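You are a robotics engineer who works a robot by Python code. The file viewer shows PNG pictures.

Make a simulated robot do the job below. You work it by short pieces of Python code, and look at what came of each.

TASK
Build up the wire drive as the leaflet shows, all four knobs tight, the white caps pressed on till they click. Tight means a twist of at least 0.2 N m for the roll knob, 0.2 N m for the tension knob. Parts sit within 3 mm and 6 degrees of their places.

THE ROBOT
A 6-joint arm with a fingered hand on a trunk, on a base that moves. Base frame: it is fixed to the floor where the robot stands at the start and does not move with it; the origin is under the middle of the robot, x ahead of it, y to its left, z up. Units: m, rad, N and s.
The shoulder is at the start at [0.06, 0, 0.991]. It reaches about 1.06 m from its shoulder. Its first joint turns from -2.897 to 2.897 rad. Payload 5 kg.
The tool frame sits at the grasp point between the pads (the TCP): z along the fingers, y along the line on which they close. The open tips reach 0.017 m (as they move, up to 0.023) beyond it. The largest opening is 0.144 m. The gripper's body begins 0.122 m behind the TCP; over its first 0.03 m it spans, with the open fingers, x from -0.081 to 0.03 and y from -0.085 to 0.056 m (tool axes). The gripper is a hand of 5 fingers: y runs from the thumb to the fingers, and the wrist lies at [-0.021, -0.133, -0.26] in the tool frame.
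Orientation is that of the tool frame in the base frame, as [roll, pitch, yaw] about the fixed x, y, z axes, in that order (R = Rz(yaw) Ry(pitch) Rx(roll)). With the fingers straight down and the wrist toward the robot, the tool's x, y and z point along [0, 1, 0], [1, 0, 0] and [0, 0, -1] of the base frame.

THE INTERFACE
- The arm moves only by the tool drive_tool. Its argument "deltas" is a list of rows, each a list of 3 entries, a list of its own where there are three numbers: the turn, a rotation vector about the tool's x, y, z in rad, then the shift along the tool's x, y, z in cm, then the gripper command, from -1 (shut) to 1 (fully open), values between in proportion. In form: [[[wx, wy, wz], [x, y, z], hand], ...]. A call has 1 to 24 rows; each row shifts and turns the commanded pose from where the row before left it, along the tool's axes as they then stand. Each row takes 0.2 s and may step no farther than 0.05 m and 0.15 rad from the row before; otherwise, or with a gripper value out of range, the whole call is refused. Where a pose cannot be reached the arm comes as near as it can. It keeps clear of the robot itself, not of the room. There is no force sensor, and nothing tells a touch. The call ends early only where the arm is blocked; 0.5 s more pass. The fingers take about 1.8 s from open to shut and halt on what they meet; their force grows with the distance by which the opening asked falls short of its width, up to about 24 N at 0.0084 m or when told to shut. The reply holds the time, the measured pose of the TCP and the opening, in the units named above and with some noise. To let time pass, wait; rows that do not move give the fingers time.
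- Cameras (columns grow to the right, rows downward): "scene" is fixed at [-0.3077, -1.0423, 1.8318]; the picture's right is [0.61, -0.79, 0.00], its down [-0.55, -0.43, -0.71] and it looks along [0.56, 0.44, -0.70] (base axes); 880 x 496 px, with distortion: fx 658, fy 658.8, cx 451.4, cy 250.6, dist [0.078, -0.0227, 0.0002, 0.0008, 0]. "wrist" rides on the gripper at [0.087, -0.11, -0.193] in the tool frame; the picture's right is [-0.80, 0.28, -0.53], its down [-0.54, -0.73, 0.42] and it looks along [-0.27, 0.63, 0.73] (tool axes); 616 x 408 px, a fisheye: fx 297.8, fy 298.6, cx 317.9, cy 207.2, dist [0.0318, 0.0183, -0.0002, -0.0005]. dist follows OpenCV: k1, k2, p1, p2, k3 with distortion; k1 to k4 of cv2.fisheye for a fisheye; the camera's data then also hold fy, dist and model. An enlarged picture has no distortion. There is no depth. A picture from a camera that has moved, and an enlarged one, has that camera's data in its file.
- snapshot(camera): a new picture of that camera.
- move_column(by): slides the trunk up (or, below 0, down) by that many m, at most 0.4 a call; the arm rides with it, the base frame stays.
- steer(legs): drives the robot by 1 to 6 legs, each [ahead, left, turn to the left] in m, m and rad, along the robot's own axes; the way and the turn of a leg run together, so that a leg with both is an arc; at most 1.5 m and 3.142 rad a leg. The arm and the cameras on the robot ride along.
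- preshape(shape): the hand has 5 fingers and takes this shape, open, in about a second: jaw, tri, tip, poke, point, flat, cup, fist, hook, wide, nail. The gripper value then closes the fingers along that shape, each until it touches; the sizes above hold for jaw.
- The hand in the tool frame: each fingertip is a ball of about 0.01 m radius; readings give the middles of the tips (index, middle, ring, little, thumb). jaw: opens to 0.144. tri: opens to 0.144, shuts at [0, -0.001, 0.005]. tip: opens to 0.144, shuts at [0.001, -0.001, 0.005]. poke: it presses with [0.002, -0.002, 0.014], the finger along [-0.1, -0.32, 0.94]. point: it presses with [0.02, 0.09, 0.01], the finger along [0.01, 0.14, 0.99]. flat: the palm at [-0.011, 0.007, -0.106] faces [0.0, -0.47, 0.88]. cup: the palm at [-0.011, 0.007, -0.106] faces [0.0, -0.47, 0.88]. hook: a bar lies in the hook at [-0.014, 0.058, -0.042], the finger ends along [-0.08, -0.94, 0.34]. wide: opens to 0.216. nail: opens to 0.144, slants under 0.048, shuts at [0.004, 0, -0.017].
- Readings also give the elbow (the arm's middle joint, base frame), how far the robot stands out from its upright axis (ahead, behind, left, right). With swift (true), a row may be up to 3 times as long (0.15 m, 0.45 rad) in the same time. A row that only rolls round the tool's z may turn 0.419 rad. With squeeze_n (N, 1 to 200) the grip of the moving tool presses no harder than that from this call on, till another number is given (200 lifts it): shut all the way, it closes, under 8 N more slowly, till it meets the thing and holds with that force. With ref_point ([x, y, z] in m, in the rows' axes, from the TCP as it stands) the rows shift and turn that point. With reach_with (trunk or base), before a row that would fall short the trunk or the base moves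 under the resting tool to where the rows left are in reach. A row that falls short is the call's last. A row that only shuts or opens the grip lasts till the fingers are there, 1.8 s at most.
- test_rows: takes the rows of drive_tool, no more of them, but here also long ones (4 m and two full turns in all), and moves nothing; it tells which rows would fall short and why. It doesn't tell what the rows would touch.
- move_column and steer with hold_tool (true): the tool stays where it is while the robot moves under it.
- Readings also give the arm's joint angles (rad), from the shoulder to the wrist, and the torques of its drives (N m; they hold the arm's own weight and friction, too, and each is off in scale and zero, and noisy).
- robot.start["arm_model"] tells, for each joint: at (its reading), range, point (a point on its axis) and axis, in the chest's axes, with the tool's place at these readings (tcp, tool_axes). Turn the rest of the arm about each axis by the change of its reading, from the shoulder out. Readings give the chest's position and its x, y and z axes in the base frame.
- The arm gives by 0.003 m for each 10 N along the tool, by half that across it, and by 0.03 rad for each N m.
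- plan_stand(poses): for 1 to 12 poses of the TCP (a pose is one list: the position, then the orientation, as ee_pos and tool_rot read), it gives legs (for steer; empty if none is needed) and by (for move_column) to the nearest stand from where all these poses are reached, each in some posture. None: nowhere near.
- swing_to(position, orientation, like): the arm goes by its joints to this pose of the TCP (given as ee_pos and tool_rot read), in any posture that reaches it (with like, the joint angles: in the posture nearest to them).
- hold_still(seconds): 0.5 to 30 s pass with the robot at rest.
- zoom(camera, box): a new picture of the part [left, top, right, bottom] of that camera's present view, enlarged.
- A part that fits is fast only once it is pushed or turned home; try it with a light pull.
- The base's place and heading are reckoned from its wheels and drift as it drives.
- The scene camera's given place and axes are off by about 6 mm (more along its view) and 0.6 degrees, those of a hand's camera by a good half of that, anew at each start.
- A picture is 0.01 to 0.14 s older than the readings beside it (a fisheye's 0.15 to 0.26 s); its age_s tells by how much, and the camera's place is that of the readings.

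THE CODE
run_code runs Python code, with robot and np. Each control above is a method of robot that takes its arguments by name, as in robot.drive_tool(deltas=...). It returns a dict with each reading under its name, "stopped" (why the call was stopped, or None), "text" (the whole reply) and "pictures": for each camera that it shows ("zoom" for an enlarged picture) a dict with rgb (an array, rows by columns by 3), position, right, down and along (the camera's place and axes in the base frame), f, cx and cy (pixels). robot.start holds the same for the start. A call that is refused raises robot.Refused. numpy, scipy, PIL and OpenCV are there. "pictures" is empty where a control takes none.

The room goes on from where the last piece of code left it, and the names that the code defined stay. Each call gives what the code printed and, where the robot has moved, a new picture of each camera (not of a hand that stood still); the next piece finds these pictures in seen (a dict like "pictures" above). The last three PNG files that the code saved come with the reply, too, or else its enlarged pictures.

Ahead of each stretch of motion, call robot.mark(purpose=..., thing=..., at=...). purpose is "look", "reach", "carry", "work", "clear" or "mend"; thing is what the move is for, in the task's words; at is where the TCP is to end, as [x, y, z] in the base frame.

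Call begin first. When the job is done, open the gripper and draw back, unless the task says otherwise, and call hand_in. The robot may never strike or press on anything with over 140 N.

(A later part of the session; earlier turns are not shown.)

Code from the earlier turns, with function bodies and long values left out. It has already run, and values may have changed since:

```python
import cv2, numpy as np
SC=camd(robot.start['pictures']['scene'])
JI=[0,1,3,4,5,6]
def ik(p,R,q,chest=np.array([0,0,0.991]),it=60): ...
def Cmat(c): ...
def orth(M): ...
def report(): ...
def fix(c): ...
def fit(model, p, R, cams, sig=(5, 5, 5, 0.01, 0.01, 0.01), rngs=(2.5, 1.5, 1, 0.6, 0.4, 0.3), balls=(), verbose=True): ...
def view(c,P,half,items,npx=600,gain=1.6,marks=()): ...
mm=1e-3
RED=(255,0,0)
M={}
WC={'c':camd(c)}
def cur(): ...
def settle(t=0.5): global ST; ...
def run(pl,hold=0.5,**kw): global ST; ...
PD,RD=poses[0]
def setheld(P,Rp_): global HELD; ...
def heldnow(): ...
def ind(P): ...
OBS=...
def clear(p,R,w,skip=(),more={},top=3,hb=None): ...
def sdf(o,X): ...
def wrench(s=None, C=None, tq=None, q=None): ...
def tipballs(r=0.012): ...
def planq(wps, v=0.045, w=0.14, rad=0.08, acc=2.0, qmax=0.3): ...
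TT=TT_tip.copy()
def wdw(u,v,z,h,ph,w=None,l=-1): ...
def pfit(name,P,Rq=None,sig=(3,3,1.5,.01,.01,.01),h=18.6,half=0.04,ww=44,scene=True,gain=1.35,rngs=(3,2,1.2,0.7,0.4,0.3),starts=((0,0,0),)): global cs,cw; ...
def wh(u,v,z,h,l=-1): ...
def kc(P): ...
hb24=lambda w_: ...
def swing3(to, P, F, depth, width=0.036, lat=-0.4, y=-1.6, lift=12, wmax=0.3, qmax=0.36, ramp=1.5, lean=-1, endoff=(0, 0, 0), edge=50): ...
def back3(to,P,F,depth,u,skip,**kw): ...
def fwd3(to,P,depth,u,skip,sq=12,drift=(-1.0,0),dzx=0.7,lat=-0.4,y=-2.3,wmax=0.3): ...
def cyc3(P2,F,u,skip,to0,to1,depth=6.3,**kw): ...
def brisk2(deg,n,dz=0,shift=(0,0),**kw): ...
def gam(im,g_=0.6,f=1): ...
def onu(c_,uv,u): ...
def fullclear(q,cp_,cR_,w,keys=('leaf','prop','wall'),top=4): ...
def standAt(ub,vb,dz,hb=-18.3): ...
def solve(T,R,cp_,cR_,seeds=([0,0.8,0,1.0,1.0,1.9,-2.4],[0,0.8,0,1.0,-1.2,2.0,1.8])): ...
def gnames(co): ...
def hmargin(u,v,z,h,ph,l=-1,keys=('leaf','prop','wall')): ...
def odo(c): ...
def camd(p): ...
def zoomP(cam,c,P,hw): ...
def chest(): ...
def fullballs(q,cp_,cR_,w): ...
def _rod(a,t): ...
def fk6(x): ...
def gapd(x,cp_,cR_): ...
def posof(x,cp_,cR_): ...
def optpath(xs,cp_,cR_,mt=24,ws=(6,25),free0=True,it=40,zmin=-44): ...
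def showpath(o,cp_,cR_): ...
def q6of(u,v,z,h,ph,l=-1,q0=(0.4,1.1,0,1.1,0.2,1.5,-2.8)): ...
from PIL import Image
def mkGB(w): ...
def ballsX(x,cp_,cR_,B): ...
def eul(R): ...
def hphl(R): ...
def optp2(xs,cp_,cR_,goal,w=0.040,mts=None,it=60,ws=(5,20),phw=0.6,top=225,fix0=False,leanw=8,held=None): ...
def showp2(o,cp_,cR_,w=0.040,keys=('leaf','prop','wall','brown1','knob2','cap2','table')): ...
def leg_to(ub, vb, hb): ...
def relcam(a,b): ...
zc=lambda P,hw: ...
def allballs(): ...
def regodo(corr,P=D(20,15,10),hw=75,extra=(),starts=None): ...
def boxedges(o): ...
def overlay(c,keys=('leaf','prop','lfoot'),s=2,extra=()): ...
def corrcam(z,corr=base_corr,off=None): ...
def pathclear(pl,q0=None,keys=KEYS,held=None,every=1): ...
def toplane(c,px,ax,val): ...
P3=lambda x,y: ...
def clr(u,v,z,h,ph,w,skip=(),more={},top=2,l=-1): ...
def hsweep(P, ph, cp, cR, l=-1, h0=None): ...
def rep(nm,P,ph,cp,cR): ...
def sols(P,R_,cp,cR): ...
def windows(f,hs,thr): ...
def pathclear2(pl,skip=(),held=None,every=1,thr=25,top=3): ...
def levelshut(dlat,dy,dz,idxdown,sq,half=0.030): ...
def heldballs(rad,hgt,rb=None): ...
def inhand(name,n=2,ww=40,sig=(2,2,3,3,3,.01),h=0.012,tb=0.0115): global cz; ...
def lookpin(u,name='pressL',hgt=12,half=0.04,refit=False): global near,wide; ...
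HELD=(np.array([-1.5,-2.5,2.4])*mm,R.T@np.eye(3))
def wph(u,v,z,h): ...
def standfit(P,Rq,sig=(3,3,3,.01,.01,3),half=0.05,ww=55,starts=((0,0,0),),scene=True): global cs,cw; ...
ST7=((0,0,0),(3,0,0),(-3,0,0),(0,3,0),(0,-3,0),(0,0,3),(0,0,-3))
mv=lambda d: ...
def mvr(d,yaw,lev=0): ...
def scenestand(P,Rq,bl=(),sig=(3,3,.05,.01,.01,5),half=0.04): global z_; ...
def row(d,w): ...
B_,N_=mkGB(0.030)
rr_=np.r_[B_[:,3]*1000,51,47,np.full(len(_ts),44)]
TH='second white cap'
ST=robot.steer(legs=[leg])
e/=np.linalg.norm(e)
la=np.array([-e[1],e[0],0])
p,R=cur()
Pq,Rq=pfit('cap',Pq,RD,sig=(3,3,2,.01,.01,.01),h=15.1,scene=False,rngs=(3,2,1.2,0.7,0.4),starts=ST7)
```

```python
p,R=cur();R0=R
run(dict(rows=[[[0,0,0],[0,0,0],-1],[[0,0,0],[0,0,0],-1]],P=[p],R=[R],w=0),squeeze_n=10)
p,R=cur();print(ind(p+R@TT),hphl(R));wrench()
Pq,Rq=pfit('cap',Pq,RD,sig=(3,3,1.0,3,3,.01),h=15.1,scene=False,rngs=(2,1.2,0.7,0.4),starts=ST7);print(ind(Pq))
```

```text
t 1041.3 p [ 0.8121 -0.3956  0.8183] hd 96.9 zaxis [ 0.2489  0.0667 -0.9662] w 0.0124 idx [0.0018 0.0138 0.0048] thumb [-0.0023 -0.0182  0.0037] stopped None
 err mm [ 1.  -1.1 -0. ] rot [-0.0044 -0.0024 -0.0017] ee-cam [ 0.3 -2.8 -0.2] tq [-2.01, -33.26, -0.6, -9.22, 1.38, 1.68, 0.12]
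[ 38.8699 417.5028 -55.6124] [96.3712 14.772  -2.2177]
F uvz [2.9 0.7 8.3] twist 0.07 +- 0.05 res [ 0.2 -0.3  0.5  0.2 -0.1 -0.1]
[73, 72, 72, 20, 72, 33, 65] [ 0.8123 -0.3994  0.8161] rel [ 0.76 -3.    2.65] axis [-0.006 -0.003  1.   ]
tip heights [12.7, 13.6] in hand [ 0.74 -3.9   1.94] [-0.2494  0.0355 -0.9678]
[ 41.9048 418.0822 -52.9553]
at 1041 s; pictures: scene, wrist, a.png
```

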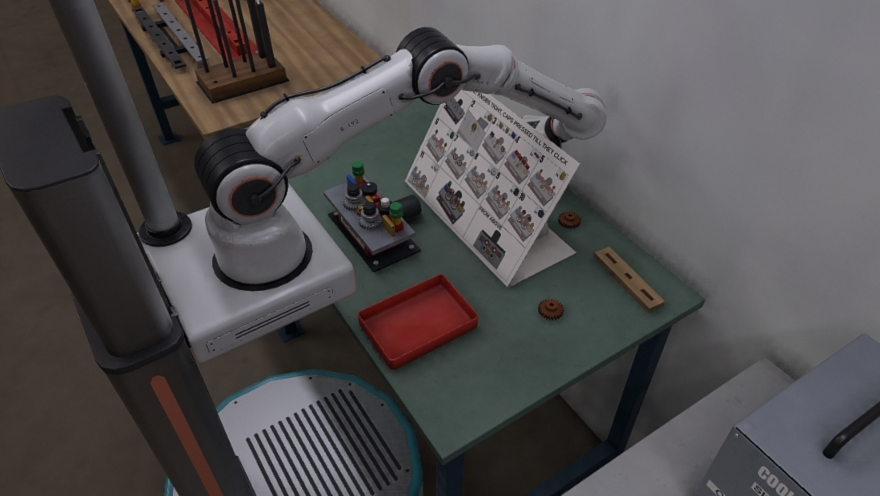

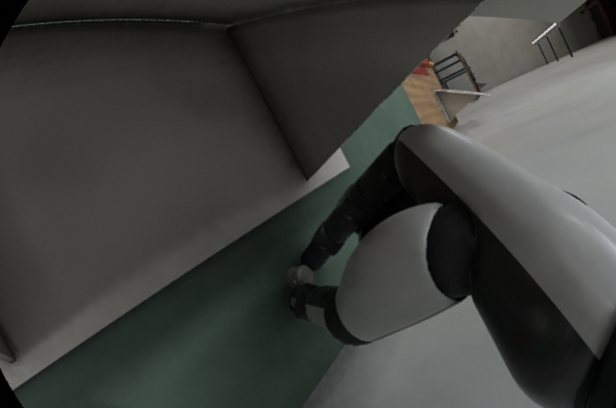

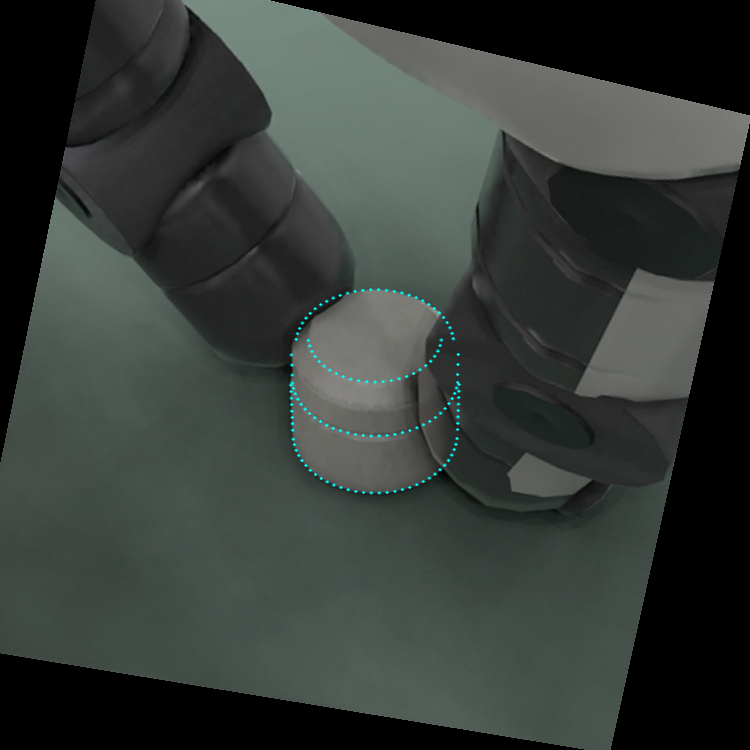

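```python
setheld(Pq,Rq)
robot.mark(purpose='carry',thing=TH,at=[float(x) for x in wdw(-36.6,38.2,45,110,14.5)[0]])
p,R=cur();R0=R
run(dict(rows=[row([0,0,k],0) for k in (2,3,4,4,2)],P=[p+[0,0,0.011]],R=[R],w=0))
p,R=cur();print(ind(p+R@TT),hphl(R));wrench()
P_,R_=heldnow()
Pq,Rq=pfit('cap',P_,R_,sig=(2,2,2,4,4,.01),h=15.1,scene=False,rngs=(2,1.2,0.7,0.4),starts=ST7);print(ind(Pq))
```

```text
t 1043.1 p [ 0.8106 -0.3942  0.8277] hd 97.1 zaxis [ 0.2448  0.0752 -0.9667] w 0.0142 idx [0.0019 0.0158 0.0048] thumb [ 0.     -0.0185  0.0042] stopped None
 err mm [-1.4  1.4 -1.6] rot [0.0078 0.004  0.0035] ee-cam [-0.3 -2.4 -0.4] tq [0.16, -39.29, -0.52, -12.58, 1.7, 1.92, 0.0]
[ 37.9652 415.6903 -46.2696] [96.4496 14.5925 -2.7043]
F uvz [-0.4 -0.1 -0.3] twist -0.06 +- 0.05 res [ 0.  -0.4  0.4  0.1 -0.1 -0. ]
[77, 13, 77, 76, 76, 75, 76] [ 0.8098 -0.3968  0.8253] rel [ 1.68 -1.66  2.49] axis [ 0.01  -0.033  0.999]
tip heights [12.5, 13.1] in hand [ 1.68 -2.54  1.9 ] [-0.2575  0.0116 -0.9662]
[ 40.1771 414.8804 -43.7813]
at 1043 s; pictures: scene, wrist, a.png
```

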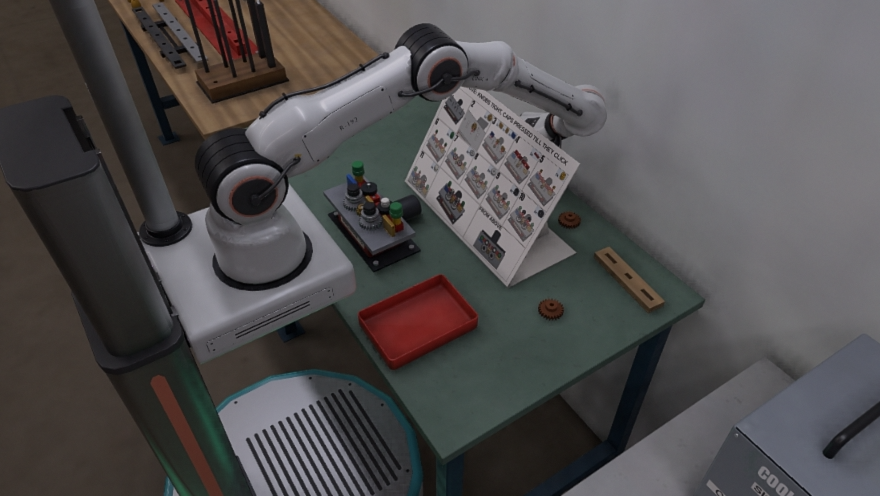

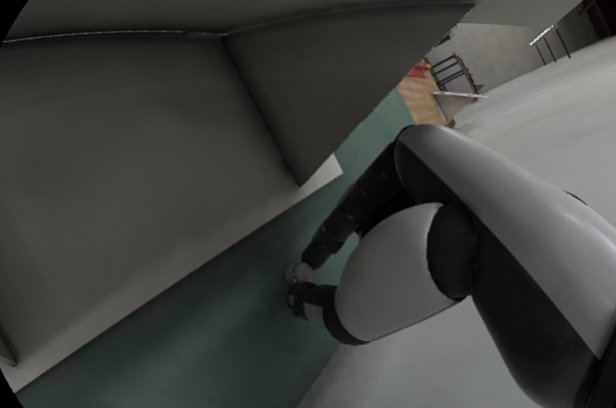

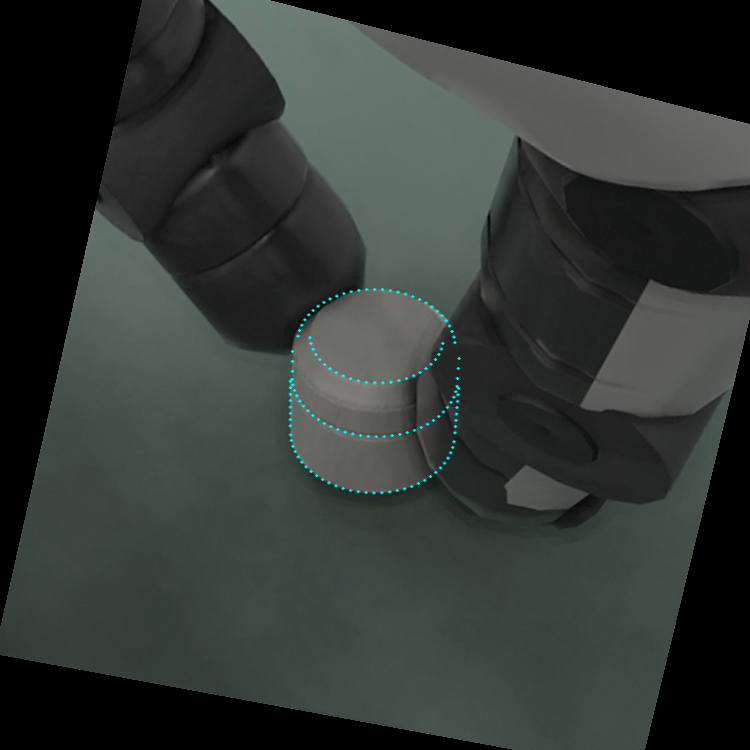

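```python
setheld(Pq,Rq);H0=HELD
def inhand(n=2):
    out=[]
    for i in range(n):
        WC['c']=camd(robot.snapshot(camera='wrist')['pictures']['wrist']);P_,R_=heldnow();cw=fix(zoomP('wrist',fix(WC['c']),P_,44))
        a,b=fit(M['cap'],P_,R_,[cw],sig=(1.5,1.5,1.5,4,4,.01),rngs=(2,1.2,0.7,0.4,0.3),balls=tipballs(),verbose=False);p,R=cur()
        d_=P_-cw['position'];d_/=np.linalg.norm(d_);a2=a-d_*((a-P_)@d_)
        print('in hand',(R.T@(a-p)*1e3).round(2),'across view',(R.T@(a2-P_)*1e3).round(2),'axis',(R.T@b[:,2]).round(3),'w',ST['width'],np.array(ST['fingertips'])[[0,4]].ravel())
    return a,b,cw
a,b,c1=inhand()
ST=robot.hold_still(seconds=3)
a,b,c2=inhand()
Image.fromarray(np.hstack([view(c_,a-[0,0,0.006],0.035,[],750,gain=1.9) for c_ in (c1,c2)])).save('a.png')
```

```text
in hand [ 1.65 -2.49  2.07] across view [ 0.03 -0.03  0.03] axis [-0.258  0.007 -0.966] w 0.0142 [ 0.0019  0.0158  0.0048  0.     -0.0185  0.0042]
in hand [ 1.64 -2.5   2.08] across view [ 0.03 -0.03  0.03] axis [-0.258  0.007 -0.966] w 0.0142 [ 0.0019  0.0158  0.0048  0.     -0.0185  0.0042]
in hand [ 1.03 -2.73  1.88] across view [-0.61 -0.25 -0.13] axis [-0.249  0.039 -0.968] w 0.015 [ 0.0019  0.0158  0.0048 -0.0008 -0.0188  0.0041]
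in hand [ 1.03 -2.73  1.88] across view [-0.6  -0.24 -0.13] axis [-0.249  0.039 -0.968] w 0.015 [ 0.0019  0.0158  0.0048 -0.0008 -0.0188  0.0041]
at 1046 s; pictures: scene, wrist, a.png
```

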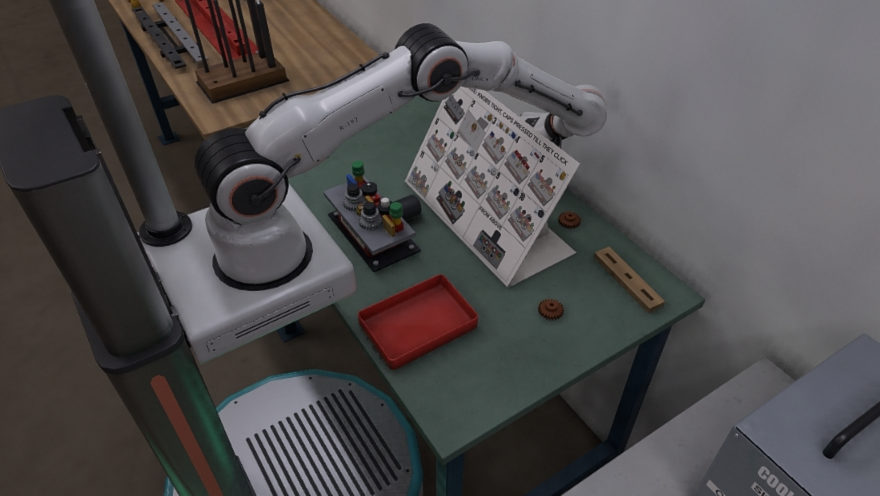

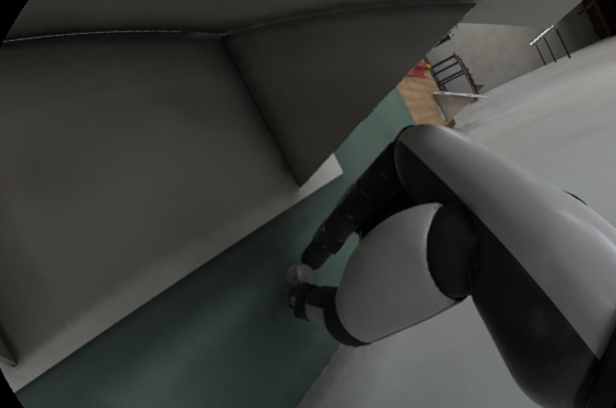

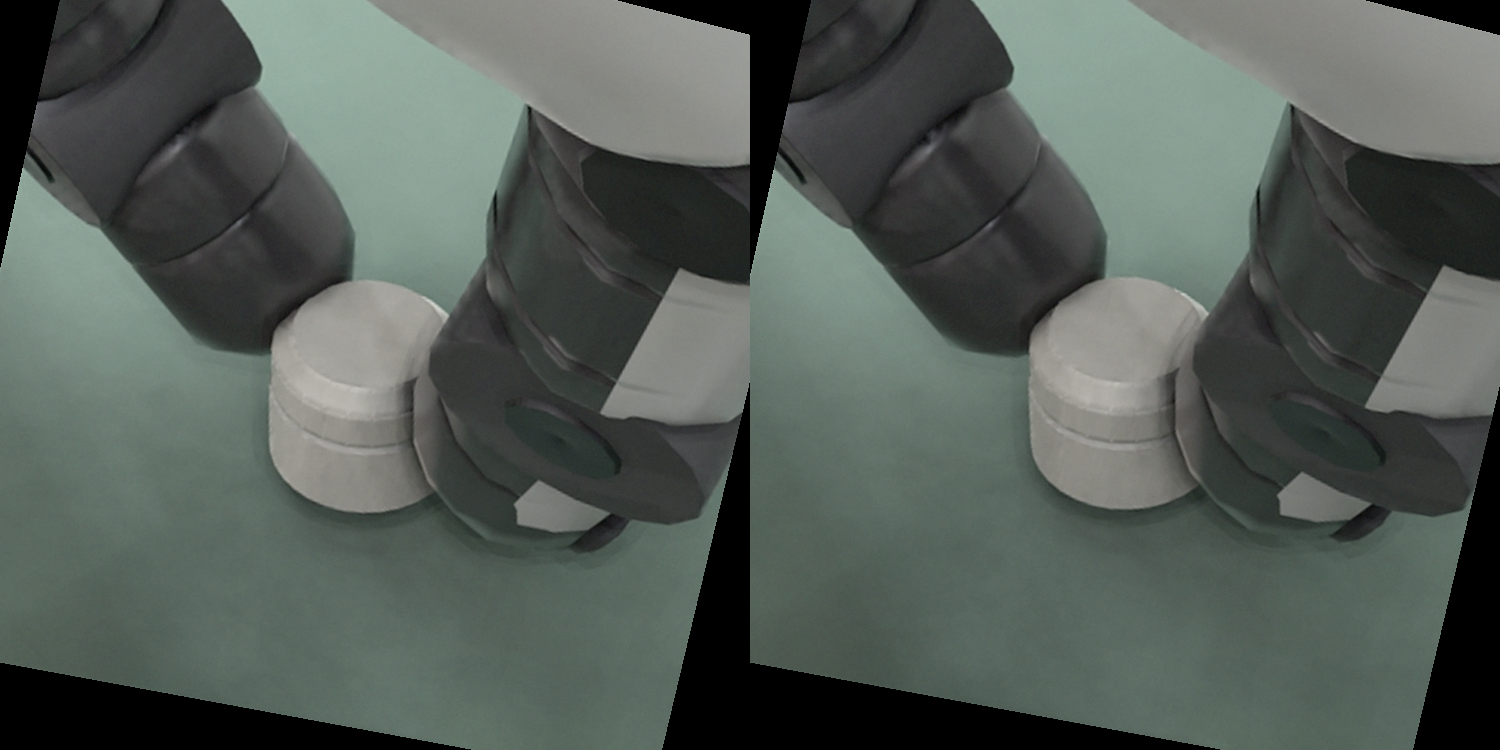

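```python
ST=robot.hold_still(seconds=3)
a,b,c1=inhand(1)
ST=robot.hold_still(seconds=3)
a,b,c2=inhand(1)
Image.fromarray(np.hstack([view(c_,a-[0,0,0.006],0.035,[],750,gain=1.9) for c_ in (c1,c2)])).save('a.png')
```

```text
in hand [ 1.03 -2.74  1.86] across view [-0.61 -0.25 -0.13] axis [-0.248  0.039 -0.968] w 0.015 [ 0.0019  0.0158  0.0048 -0.0008 -0.0188  0.0041]
in hand [ 1.03 -2.74  1.87] across view [-0.61 -0.25 -0.13] axis [-0.248  0.039 -0.968] w 0.015 [ 0.0019  0.0158  0.0048 -0.0008 -0.0188  0.0041]
at 1052 s; pictures: scene, wrist, a.png
```

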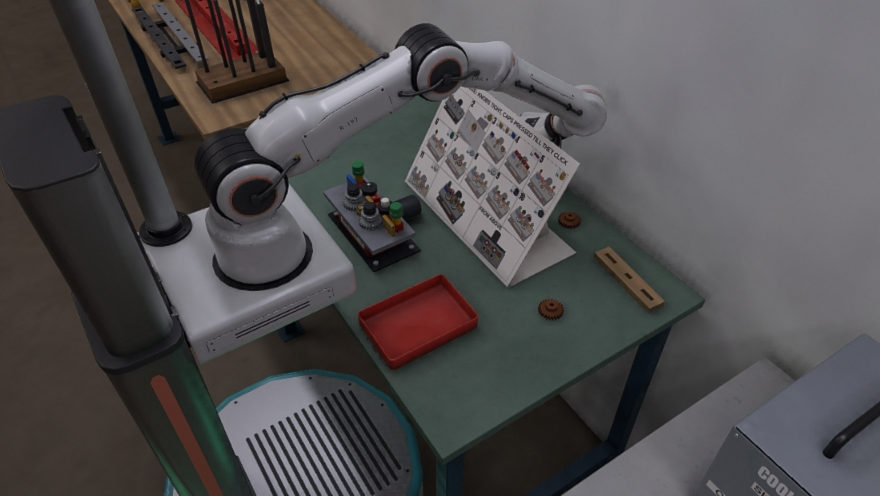

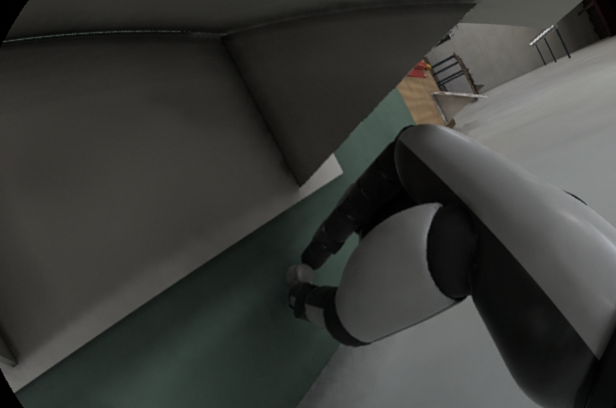

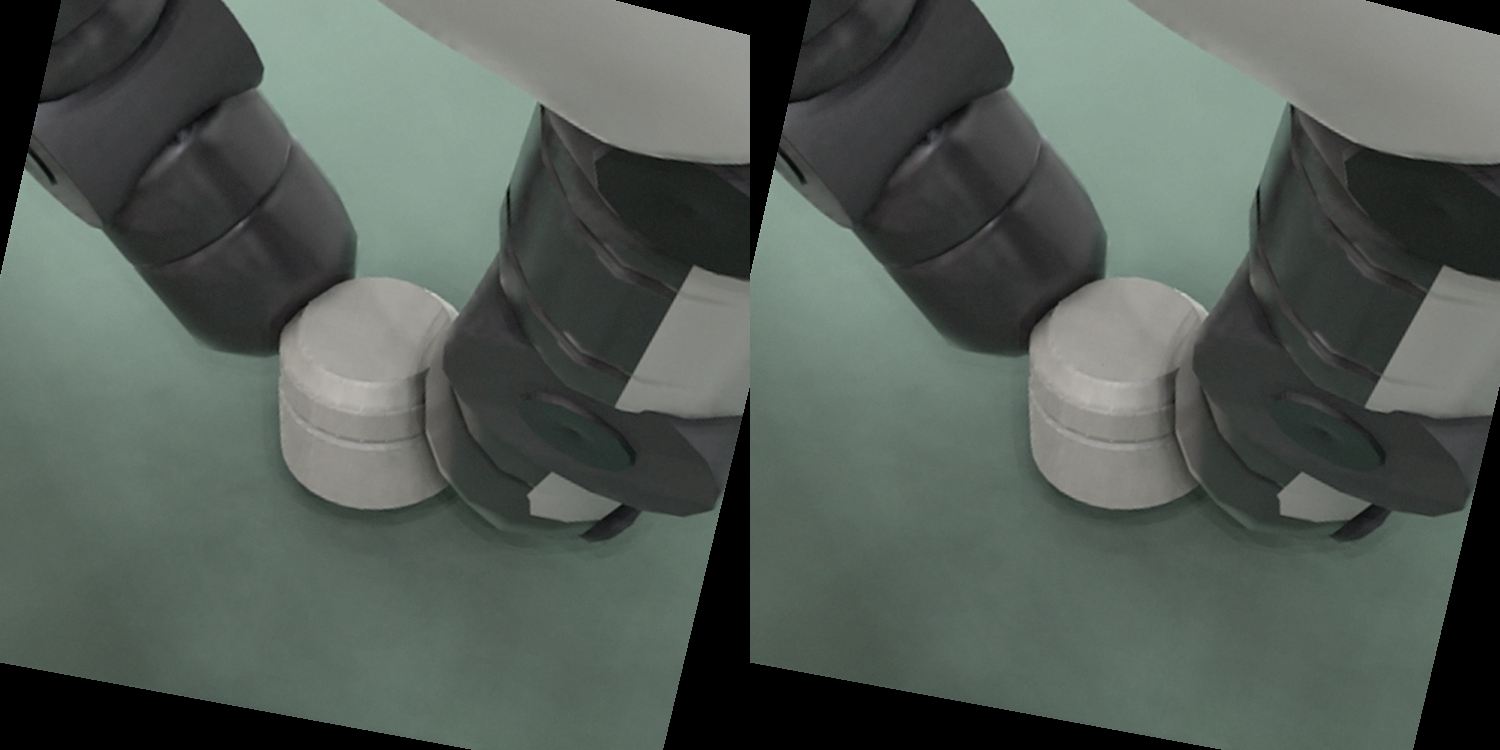

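```python
setheld(a,b);print(HELD)
cp_,cR_=chest()
for h in range(92,124,4):
    p_,R_,_=wph(-36.7,38.2,47.9,h)
    q,e_,sv=ik(cR_.T@(p_-cp_),cR_.T@R_,np.array((0.2,0.1,0,2.1,0.3,1.0,-2.8)),np.zeros(3),it=100)
    X,_,_=ballsX(q[JI],cp_,cR_,B_)
    print(h,hphl(R_).round(1),q[JI].round(2),'%.4f'%e_,'leaf',round((sdf(OBS['leaf'],X)-rr_).min()),clear(p_,R_,0.0125,skip=('cap1','apL','press1','press2','prL','tL','rL','knob2'),top=3),clear(p_,R_,0.027,skip=('cap1','apL','press1','press2','prL','tL','rL','knob2'),top=2))
print(ind(SC['position']))
```

```text
(array([ 0.001 , -0.0027,  0.0019]), array([[ 0.4033, -0.8807, -0.2483],
       [-0.9043, -0.425 ,  0.0388],
       [-0.1397,  0.2089, -0.9679]]))
92 [91.4 14.3 -2.5] [-0.09  0.14  2.53  0.88  0.96 -3.  ] 0.0372 leaf 163 [(2.5, 'idx', 'kL'), (9.7, 'idx', 'gL'), (12.7, 'idx', 'bkL')] [(-0.8, 'idx', 'kL'), (6.6, 'idx', 'gL')]
96 [95.4 14.3 -2.5] [-0.09  0.16  2.5   0.81  1.   -3.  ] 0.0432 leaf 163 [(4.5, 'idx', 'kL'), (9.3, 'idx', 'gL'), (11.1, 'idx', 'bkL')] [(1.4, 'idx', 'kL'), (6.0, 'idx', 'gL')]
100 [99.4 14.3 -2.5] [-0.09  0.18  2.47  0.74  1.04 -3.  ] 0.0497 leaf 163 [(6.4, 'idx', 'kL'), (9.0, 'idx', 'gL'), (9.5, 'idx', 'bkL')] [(3.4, 'idx', 'kL'), (5.2, 'inail', 'gL')]
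104 [103.4  14.3  -2.5] [-0.1   0.2   2.44  0.68  1.07 -3.  ] 0.0565 leaf 163 [(7.9, 'idx', 'bkL'), (8.3, 'idx', 'kL'), (8.8, 'inail', 'gL')] [(4.3, 'inail', 'gL'), (5.1, 'idx', 'kL')]
108 [107.4  14.3  -2.5] [-0.1   0.22  2.41  0.62  1.11 -3.  ] 0.0636 leaf 164 [(6.3, 'idx', 'bkL'), (8.6, 'inail', 'gL'), (9.7, 'idx', 'roL')] [(4.0, 'inail', 'gL'), (6.7, 'idx', 'kL')]
112 [111.4  14.4  -2.5] [-0.11  0.24  2.38  0.56  1.15 -3.  ] 0.0711 leaf 164 [(4.7, 'idx', 'bkL'), (8.6, 'inail', 'gL'), (8.9, 'idx', 'roL')] [(4.2, 'inail', 'gL'), (5.4, 'idx', 'bkL')]
116 [115.4  14.4  -2.5] [-0.12  0.26  2.36  0.51  1.18 -3.  ] 0.0789 leaf 164 [(3.2, 'idx', 'bkL'), (8.1, 'idx', 'roL'), (8.9, 'inail', 'gL')] [(3.4, 'idx', 'bkL'), (4.8, 'inail', 'gL')]
120 [119.4  14.4  -2.5] [-0.13  0.28  2.33  0.45  1.22 -3.  ] 0.0870 leaf 165 [(1.7, 'idx', 'bkL'), (7.4, 'idx', 'roL'), (9.4, 'inail', 'gL')] [(1.4, 'idx', 'bkL'), (5.6, 'inail', 'gL')]
[1001.0041 -446.5176  962.8774]
at 1052 s; pictures: none, as the robot has not moved
```

```python
SK=('cap1','apL','press1','press2','prL','tL','rL','knob2')
for (ub,vb,dz) in [(140,-450,0.187),(140,-560,0.187),(140,-560,0.0),(140,-620,0.187),(200,-560,0.187),(220,-560,0.187),(140,-560,0.09)]:
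    c_,r_=standAt(ub,vb,dz)
    for h in (100,104,27):
        p_,R_,_=wph(-36.7,38.2,47.9,h)
        q,e_,sv=ik(r_.T@(p_-c_),r_.T@R_,np.array((0.0,0.3,0,1.8,0.5,1.2,-2.8 if h>50 else -1.8)),np.zeros(3),it=100)
        print((ub,vb,dz),h,q[JI].round(2),'%.4f'%e_,'sv %.3f'%sv)
for h in (15,20,25,30,35,-145,-150,-155,-160,-165,-60,-65,-70,-75,-80):
    p_,R_,_=wph(-36.7,38.2,47.9,h)
    print(h,[q[JI].round(2) for q in sols(p_+R_@TT,R_,cp_,cR_)],clear(p_,R_,0.0125,skip=SK,top=2),clear(p_,R_,0.027,skip=SK,top=2))
```

```text
(140, -450, 0.187) 100 [-0.07  0.44  2.08  0.61  1.15 -3.  ] 0.0179 sv 0.121
(140, -450, 0.187) 104 [-0.07  0.46  2.04  0.55  1.19 -3.  ] 0.0276 sv 0.123
(140, -450, 0.187) 27 [-0.34  0.16  2.5   2.67  0.3  -3.  ] 0.0987 sv 0.033
(140, -560, 0.187) 100 [-0.06  0.66  1.69  0.48  1.28 -2.97] 0.0000 sv 0.112
(140, -560, 0.187) 104 [-0.06  0.68  1.65  0.42  1.34 -3.  ] 0.0017 sv 0.111
(140, -560, 0.187) 27 [-0.25  0.37  2.19  2.2   0.23 -2.88] 0.0000 sv 0.024
(140, -560, 0.0) 100 [-0.05  0.41  1.58  0.26  1.61 -2.81] 0.0000 sv 0.111
(140, -560, 0.0) 104 [-0.06  0.43  1.54  0.21  1.68 -2.88] 0.0000 sv 0.108
(140, -560, 0.0) 27 [-0.25  0.02  2.07  0.33  0.43 -1.08] 0.0000 sv 0.048
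(140, -620, 0.187) 100 [-0.05  0.8   1.44  0.4   1.38 -2.91] 0.0000 sv 0.101
(140, -620, 0.187) 104 [-0.05  0.83  1.39  0.35  1.45 -2.96] 0.0000 sv 0.098
(140, -620, 0.187) 27 [-0.22  0.48  2.    1.78  0.21 -2.47] 0.0000 sv 0.021
(200, -560, 0.187) 100 [-0.16  0.68  1.66  0.54  1.22 -2.88] 0.0000 sv 0.109
(200, -560, 0.187) 104 [-0.16  0.7   1.62  0.48  1.28 -2.92] 0.0000 sv 0.109
(200, -560, 0.187) 27 [-0.39  0.41  2.13  2.56  0.15 -3.  ] 0.0300 sv 0.018
(220, -560, 0.187) 100 [-0.19  0.68  1.65  0.56  1.2  -2.85] 0.0000 sv 0.108
(220, -560, 0.187) 104 [-0.19  0.71  1.61  0.5   1.27 -2.89] 0.0000 sv 0.108
(220, -560, 0.187) 27 [-0.43  0.42  2.1   2.73  0.13 -3.  ] 0.0659 sv 0.016
(140, -560, 0.09) 100 [-0.05  0.51  1.66  0.36  1.44 -2.88] 0.0000 sv 0.113
(140, -560, 0.09) 104 [-0.06  0.53  1.62  0.31  1.5  -2.93] 0.0000 sv 0.112
(140, -560, 0.09) 27 [-0.25  0.16  2.16  0.9   0.22 -1.56] 0.0000 sv 0.024
15 [] [(0.6, 'thumb', 'bkL'), (7.1, 'thumb', 'roL')] [(-2.1, 'thumb', 'bkL'), (5.0, 'thumb', 'roL')]
20 [] [(1.9, 'thumb', 'bkL'), (7.0, 'idx', 'kL')] [(-0.1, 'thumb', 'bkL'), (5.4, 'tnail', 'gM')]
25 [] [(3.3, 'thumb', 'bkL'), (4.4, 'idx', 'kL')] [(2.1, 'thumb', 'bkL'), (4.3, 'tnail', 'gM')]
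30 [] [(2.0, 'idx', 'kL'), (4.8, 'thumb', 'bkL')] [(2.0, 'idx', 'kL'), (3.5, 'tnail', 'gM')]
35 [] [(-0.1, 'idx', 'kL'), (6.5, 'thumb', 'bkL')] [(-1.0, 'idx', 'kL'), (3.6, 'tnail', 'gM')]
-145 [array([-0.56,  0.5 ,  1.96, -0.55,  1.68,  2.2 ])] [(7.2, 'idx', 'bkL'), (8.3, 'inail', 'roL')] [(5.1, 'inail', 'gM'), (6.9, 'idx', 'bkL')]
-150 [array([-0.53,  0.5 ,  1.96, -0.51,  1.68,  2.24])] [(5.7, 'idx', 'bkL'), (6.8, 'inail', 'roL')] [(4.7, 'idx', 'bkL'), (6.2, 'idx', 'gM')]
-155 [array([-0.51,  0.5 ,  1.96, -0.47,  1.68,  2.28])] [(4.2, 'idx', 'bkL'), (5.6, 'inail', 'roL')] [(2.5, 'idx', 'bkL'), (5.0, 'inail', 'roL')]
-160 [array([-0.48,  0.5 ,  1.96, -0.43,  1.67,  2.32])] [(2.8, 'idx', 'bkL'), (4.5, 'inail', 'roL')] [(0.3, 'idx', 'bkL'), (3.8, 'inail', 'roL')]
-165 [array([-0.45,  0.5 ,  1.97, -0.38,  1.66,  2.36])] [(1.3, 'idx', 'bkL'), (3.8, 'inail', 'roL')] [(-1.8, 'idx', 'bkL'), (3.4, 'inail', 'roL')]
-60 [array([-0.93,  0.27,  2.34, -1.13,  1.2 ,  1.85])] [(4.2, 'thumb', 'bkL'), (4.9, 'tnail', 'roL')] [(1.7, 'thumb', 'bkL'), (3.4, 'tnail', 'roL')]
-65 [array([-0.92,  0.29,  2.3 , -1.09,  1.24,  1.86])] [(3.8, 'thumb', 'kL'), (5.6, 'thumb', 'bkL')] [(2.9, 'thumb', 'kL'), (3.5, 'thumb', 'bkL')]
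-70 [array([-0.9 ,  0.32,  2.27, -1.05,  1.29,  1.86])] [(1.7, 'thumb', 'kL'), (6.8, 'thumb', 'bkL')] [(0.2, 'thumb', 'kL'), (5.4, 'thumb', 'bkL')]
-75 [array([-0.88,  0.34,  2.24, -1.02,  1.33,  1.87])] [(-0.2, 'thumb', 'kL'), (7.9, 'thumb', 'bkL')] [(-2.3, 'thumb', 'kL'), (5.5, 'tnail', 'gL')]
-80 [array([-0.87,  0.36,  2.2 , -0.98,  1.37,  1.89])] [(-1.7, 'thumb', 'kL'), (9.2, 'thumb', 'bkL')] [(-4.4, 'thumb', 'kL'), (4.4, 'tnail', 'gL')]
at 1052 s; pictures: none, as the robot has not moved
```

```python
hb=np.array([np.r_[HELD[0]-HELD[1][:,2]*0.0075,0.0115]])
W2=[(56,426,-41,95,15.5,-2.5),(105,444,-42,90.5,17,0),(160,453,-42,90.5,18,4),(210,452,-32,91,18,7),(238,446,-7,88.5,16.5,8)]
pl=planq([wdw(*w_[:5],0,w_[5]) for w_ in W2],v=0.018,w=0.05,rad=0.03,acc=3)
t=robot.test_rows(deltas=pl['rows'][:24])['text'];print(t.split('\n')[0],len(pl['rows']))
pathclear(pl,keys=('leaf','prop','wall','brown1','brownh','table'),held=hb)
```

```text
every row is in reach 15
0 [ 40. 417. -46.] [96. 15. -3.] [ 0.07  1.16  1.02  0.33  1.49 -2.96] dq0.01  lef:24cam prp:29cam wal:17wri tae:7hel
1 [ 48. 421. -43.] [96. 15. -3.] [ 0.09  1.16  1.01  0.33  1.49 -2.96] dq0.01  lef:25cam prp:31cam wal:16wri tae:9hel
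2 [ 62. 428. -42.] [95. 16. -2.] [ 0.11  1.17  0.99  0.33  1.49 -2.96] dq0.02  lef:26cam prp:33cam wal:15wri tae:11hel
3 [ 78. 434. -41.] [93. 16. -1.] [ 0.13  1.16  1.    0.34  1.46 -2.95] dq0.04  lef:23cam prp:34cam wal:17wri tae:11hel
4 [ 96. 440. -42.] [91. 17. -0.] [ 0.15  1.16  1.01  0.35  1.43 -2.94] dq0.03  lef:21cam prp:39cam wal:19wri tae:11hel
5 [113. 445. -42.] [90. 17.  1.] [ 0.17  1.15  1.01  0.35  1.41 -2.93] dq0.02  lef:20cam wal:21wri tae:11hel
6 [131. 448. -42.] [90. 17.  2.] [ 0.18  1.16  1.    0.34  1.41 -2.94] dq0.02  lef:20cam wal:21wri tae:11hel
7 [149. 451. -42.] [90. 18.  3.] [ 0.2   1.15  0.99  0.32  1.4  -2.94] dq0.02  lef:18cam wal:21p4 br1:33thu tae:11hel
8 [166. 452. -40.] [91. 18.  4.] [ 0.22  1.15  0.99  0.31  1.39 -2.95] dq0.02  lef:16cam wal:21p4 br1:23thu brh:31thu tae:13hel
9 [184. 453. -37.] [91. 18.  5.] [ 0.24  1.15  0.98  0.28  1.4  -2.95] dq0.02  lef:17cam wal:22p4 br1:15hel brh:23hel tae:16hel
10 [202. 452. -32.] [91. 18.  7.] [ 0.26  1.14  0.98  0.26  1.4  -2.96] dq0.02  lef:22cam wal:24p4 br1:12hel brh:14hel tae:20hel
11 [218. 450. -24.] [90. 18.  7.] [ 0.27  1.12  0.98  0.24  1.41 -2.95] dq0.02  lef:28cam wal:25p4 br1:18hel brh:15hel tae:29hel
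12 [229. 448. -15.] [89. 17.  8.] [ 0.29  1.11  0.99  0.23  1.42 -2.93] dq0.02  lef:28sta wal:26p4 br1:28hel brh:23hel tae:38hel
13 [236. 446.  -9.] [89. 17.  8.] [ 0.29  1.1   0.99  0.22  1.42 -2.92] dq0.01  lef:27sta wal:26p4 br1:34hel brh:28ina
14 [238. 446.  -7.] [88. 17.  8.] [ 0.3   1.09  0.99  0.21  1.43 -2.92] dq0.00  lef:27sta wal:27p4 br1:36hel brh:30ina
at 1052 s; pictures: scene, wrist
```

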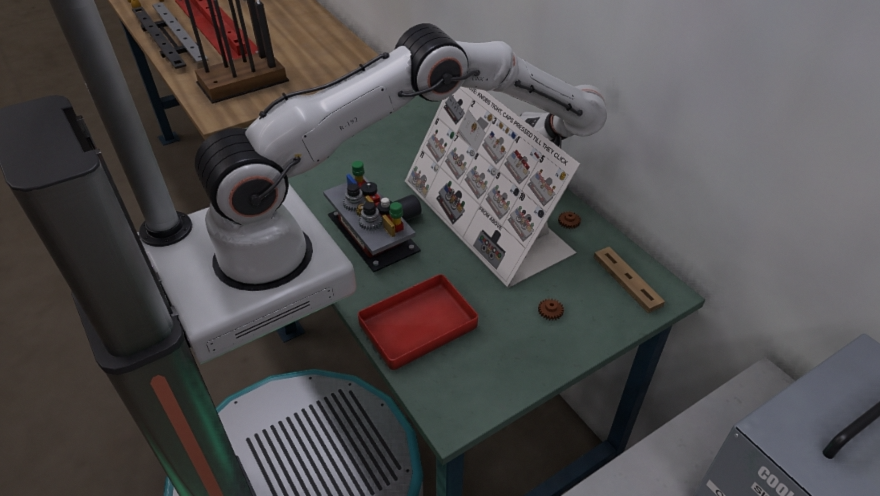

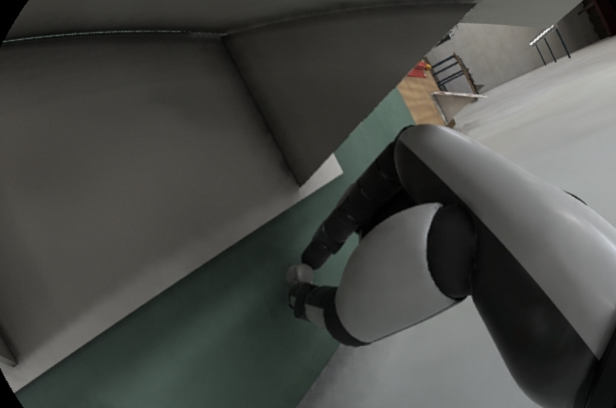

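```python
W2=[(58,425,-41,94.5,15.5,-1.7),(105,444,-42,90.5,17,0),(160,454,-42.5,90.5,18,4),(210,453,-32,91,18,7),(238,446,-7,88.5,16.5,8)]
pl=planq([wdw(*w_[:5],0,w_[5]) for w_ in W2],v=0.018,w=0.05,rad=0.03,acc=3)
t=robot.test_rows(deltas=pl['rows'][:24])['text'];print(t.split('\n')[0],len(pl['rows']))
if 'every row' in t:
    run(pl);p,R=cur();print(ind(p+R@TT),hphl(R));wrench()
    a,b,c2=inhand(1)
    Image.fromarray(np.hstack([view(c2,a-[0,0,0.006],0.035,[],750,gain=1.6),view(c2,a-[0,0,0.006],0.035,[(M['cap'],*heldnow(),RED)],750,gain=1.6)])).save('a.png')
```

```text
every row is in reach 15
t 1056.2 p [ 0.7776 -0.5917  0.8654] hd 86.3 zaxis [ 0.2753 -0.1482 -0.9499] w 0.0114 idx [0.0019 0.0147 0.0056] thumb [-0.0008 -0.0188  0.0041] stopped None
 err mm [ 0.7  1.1 -0.8] rot [-0.002   0.0025  0.0008] ee-cam [-1.7 -3.1  0.8] tq [-0.2, -40.24, -0.32, -13.36, 1.52, 1.42, 0.05]
[236.7388 446.3531  -7.8171] [88.582  16.3609  8.1239]
F uvz [ 0.1  0.  -0.2] twist -0.00 +- 0.05 res [-0.5 -1.4  0.8 -0.3 -0.4  0.2]
in hand [ 1.09 -3.54  2.56] across view [ 0.13 -0.88  0.53] axis [-0.247  0.047 -0.968] w 0.0114 [ 0.0019  0.0147  0.0056 -0.0008 -0.0188  0.0041]
at 1056 s; pictures: scene, wrist, a.png
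```

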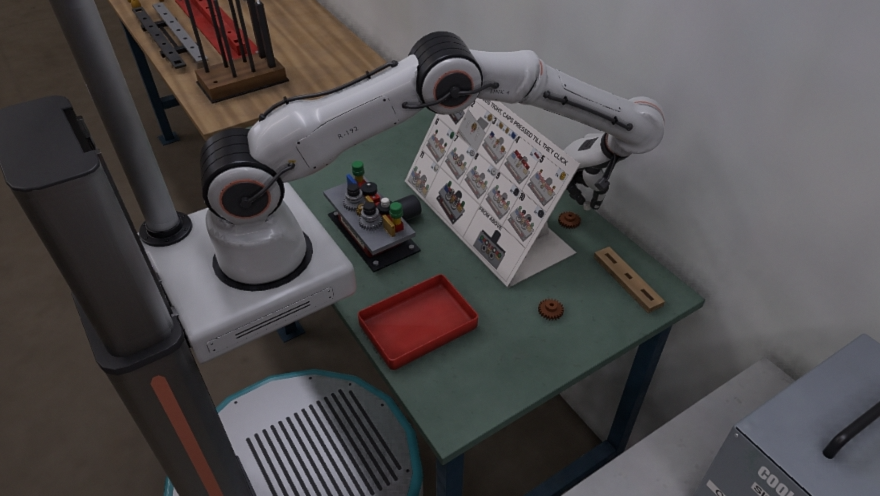

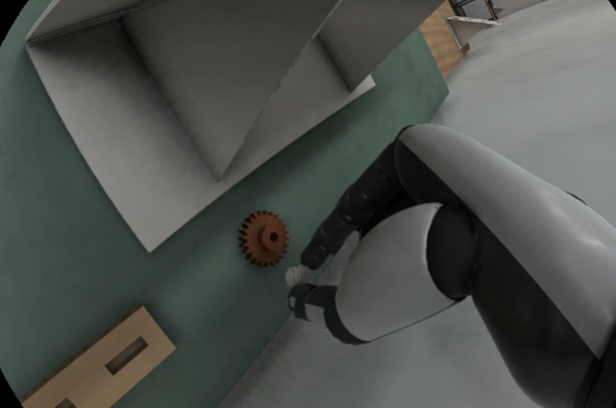

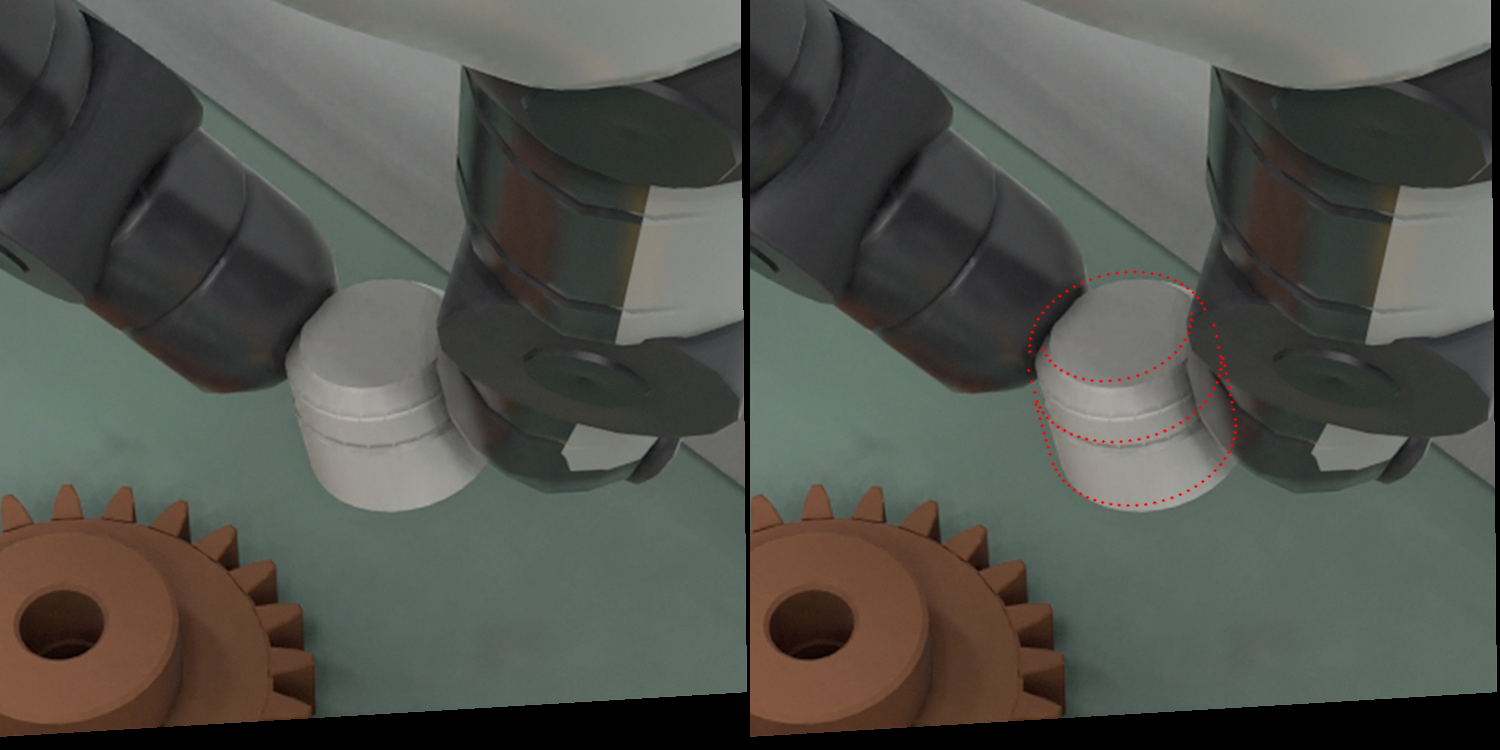

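```python
def handview(c,ctr=(0.001,-0.003,0.008),half=0.03,npx=750):
    # the enlarged picture c rendered by a camera fixed to the hand
    Cw=orth(Cmat(c['base'])) if 'base' in c else None
    return None
print(c1.keys())
# c1 was taken at the pose before the leg, c2 now; rebuild both in tool axes
def totool(c,p,R):
    o=dict(c);o['position']=R.T@(c['position']-p)
    for k in ('right','down','along'): o[k]=R.T@c[k]
    return o
p0,R0_=pl['P'][0],pl['R'][0];p1,R1_=cur()
Fz=np.diag([1,-1,-1.])
def flip(c):
    o=dict(c)
    for k in ('position','right','down','along'): o[k]=Fz@c[k]
    return o
ca,cb=flip(totool(c1,p0,R0_)),flip(totool(c2,p1,R1_))
ia=view(ca,Fz@np.array([0.001,-0.003,0.008]),0.035,[],750,gain=1.9);ib=view(cb,Fz@np.array([0.001,-0.003,0.008]),0.035,[],750,gain=1.6)
ga=cv2.cvtColor(ia,cv2.COLOR_RGB2GRAY);gb=cv2.cvtColor(ib,cv2.COLOR_RGB2GRAY)
Image.fromarray(np.hstack([ia,ib,np.dstack([ga,gb,gb])])).save('a.png')
```

```text
dict_keys(['position', 'right', 'down', 'along', 'f', 'cx', 'cy', 'age_s', 'rgb', 'lin'])
at 1056 s; pictures: none, as the robot has not moved
```

View /workdir/runs/start0/a.png

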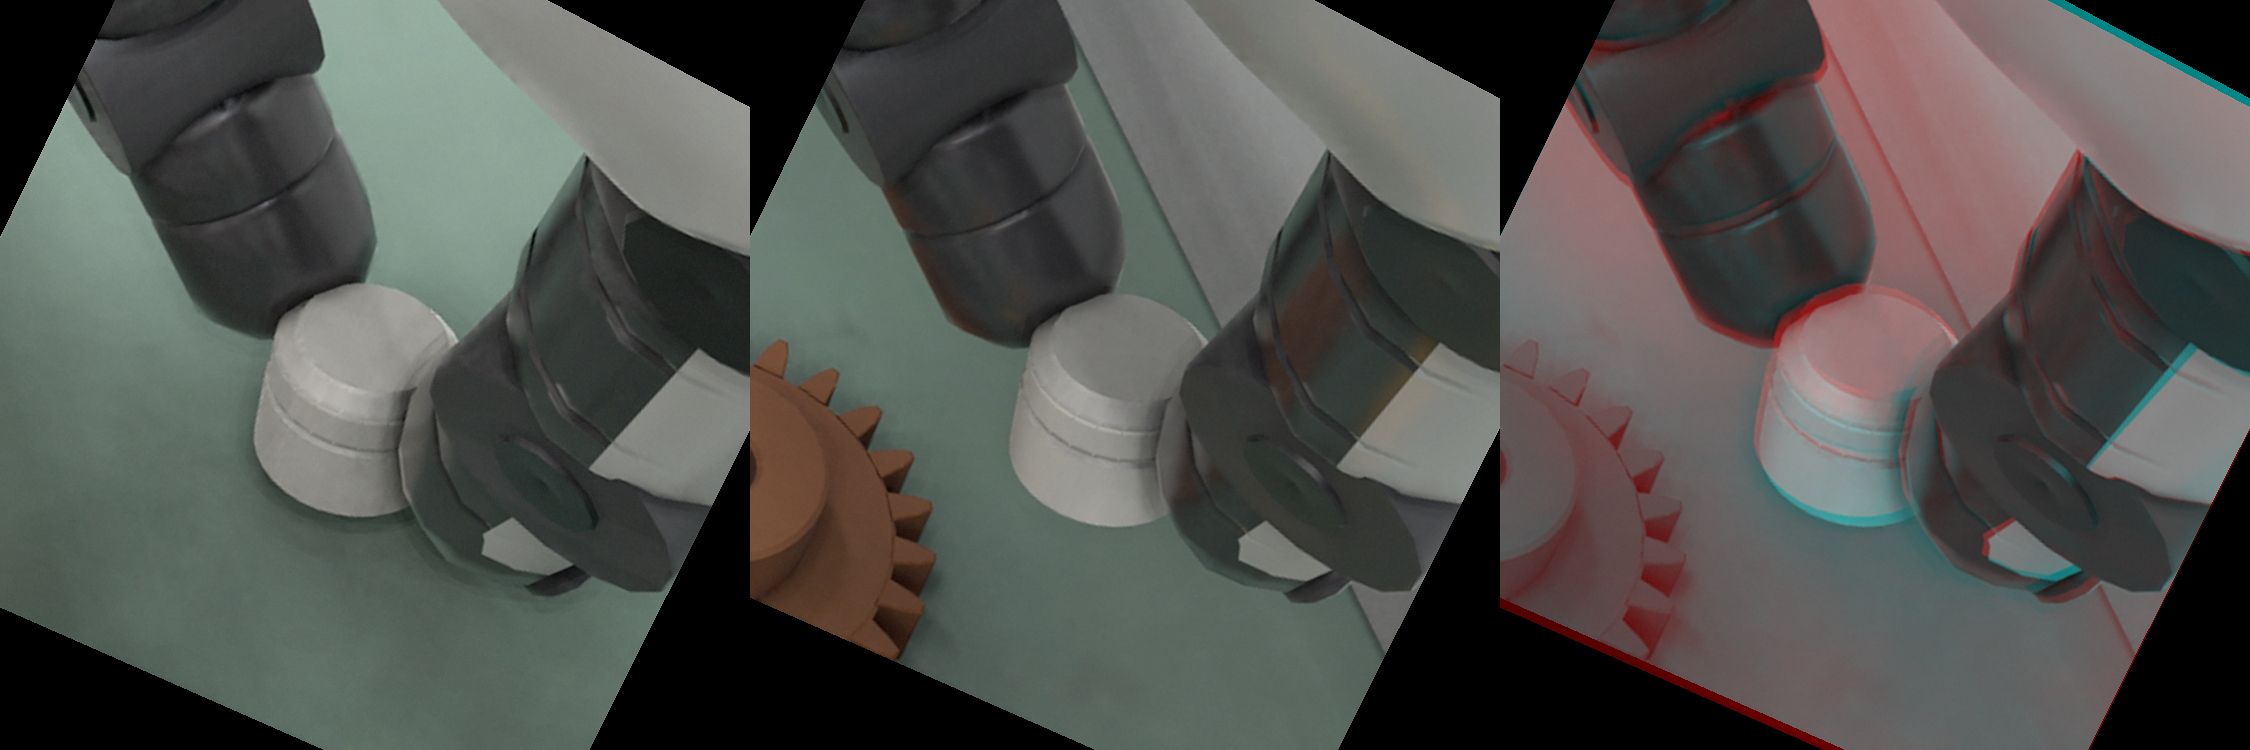

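```python
import os;print(os.getcwd())
Image.fromarray(np.vstack([np.hstack([ia,ib]),np.hstack([np.dstack([ga,gb,gb]),ia*0])])).save('cmp.png')
```

```text
/workdir/runs/start0
at 1056 s; pictures: cmp.png
```

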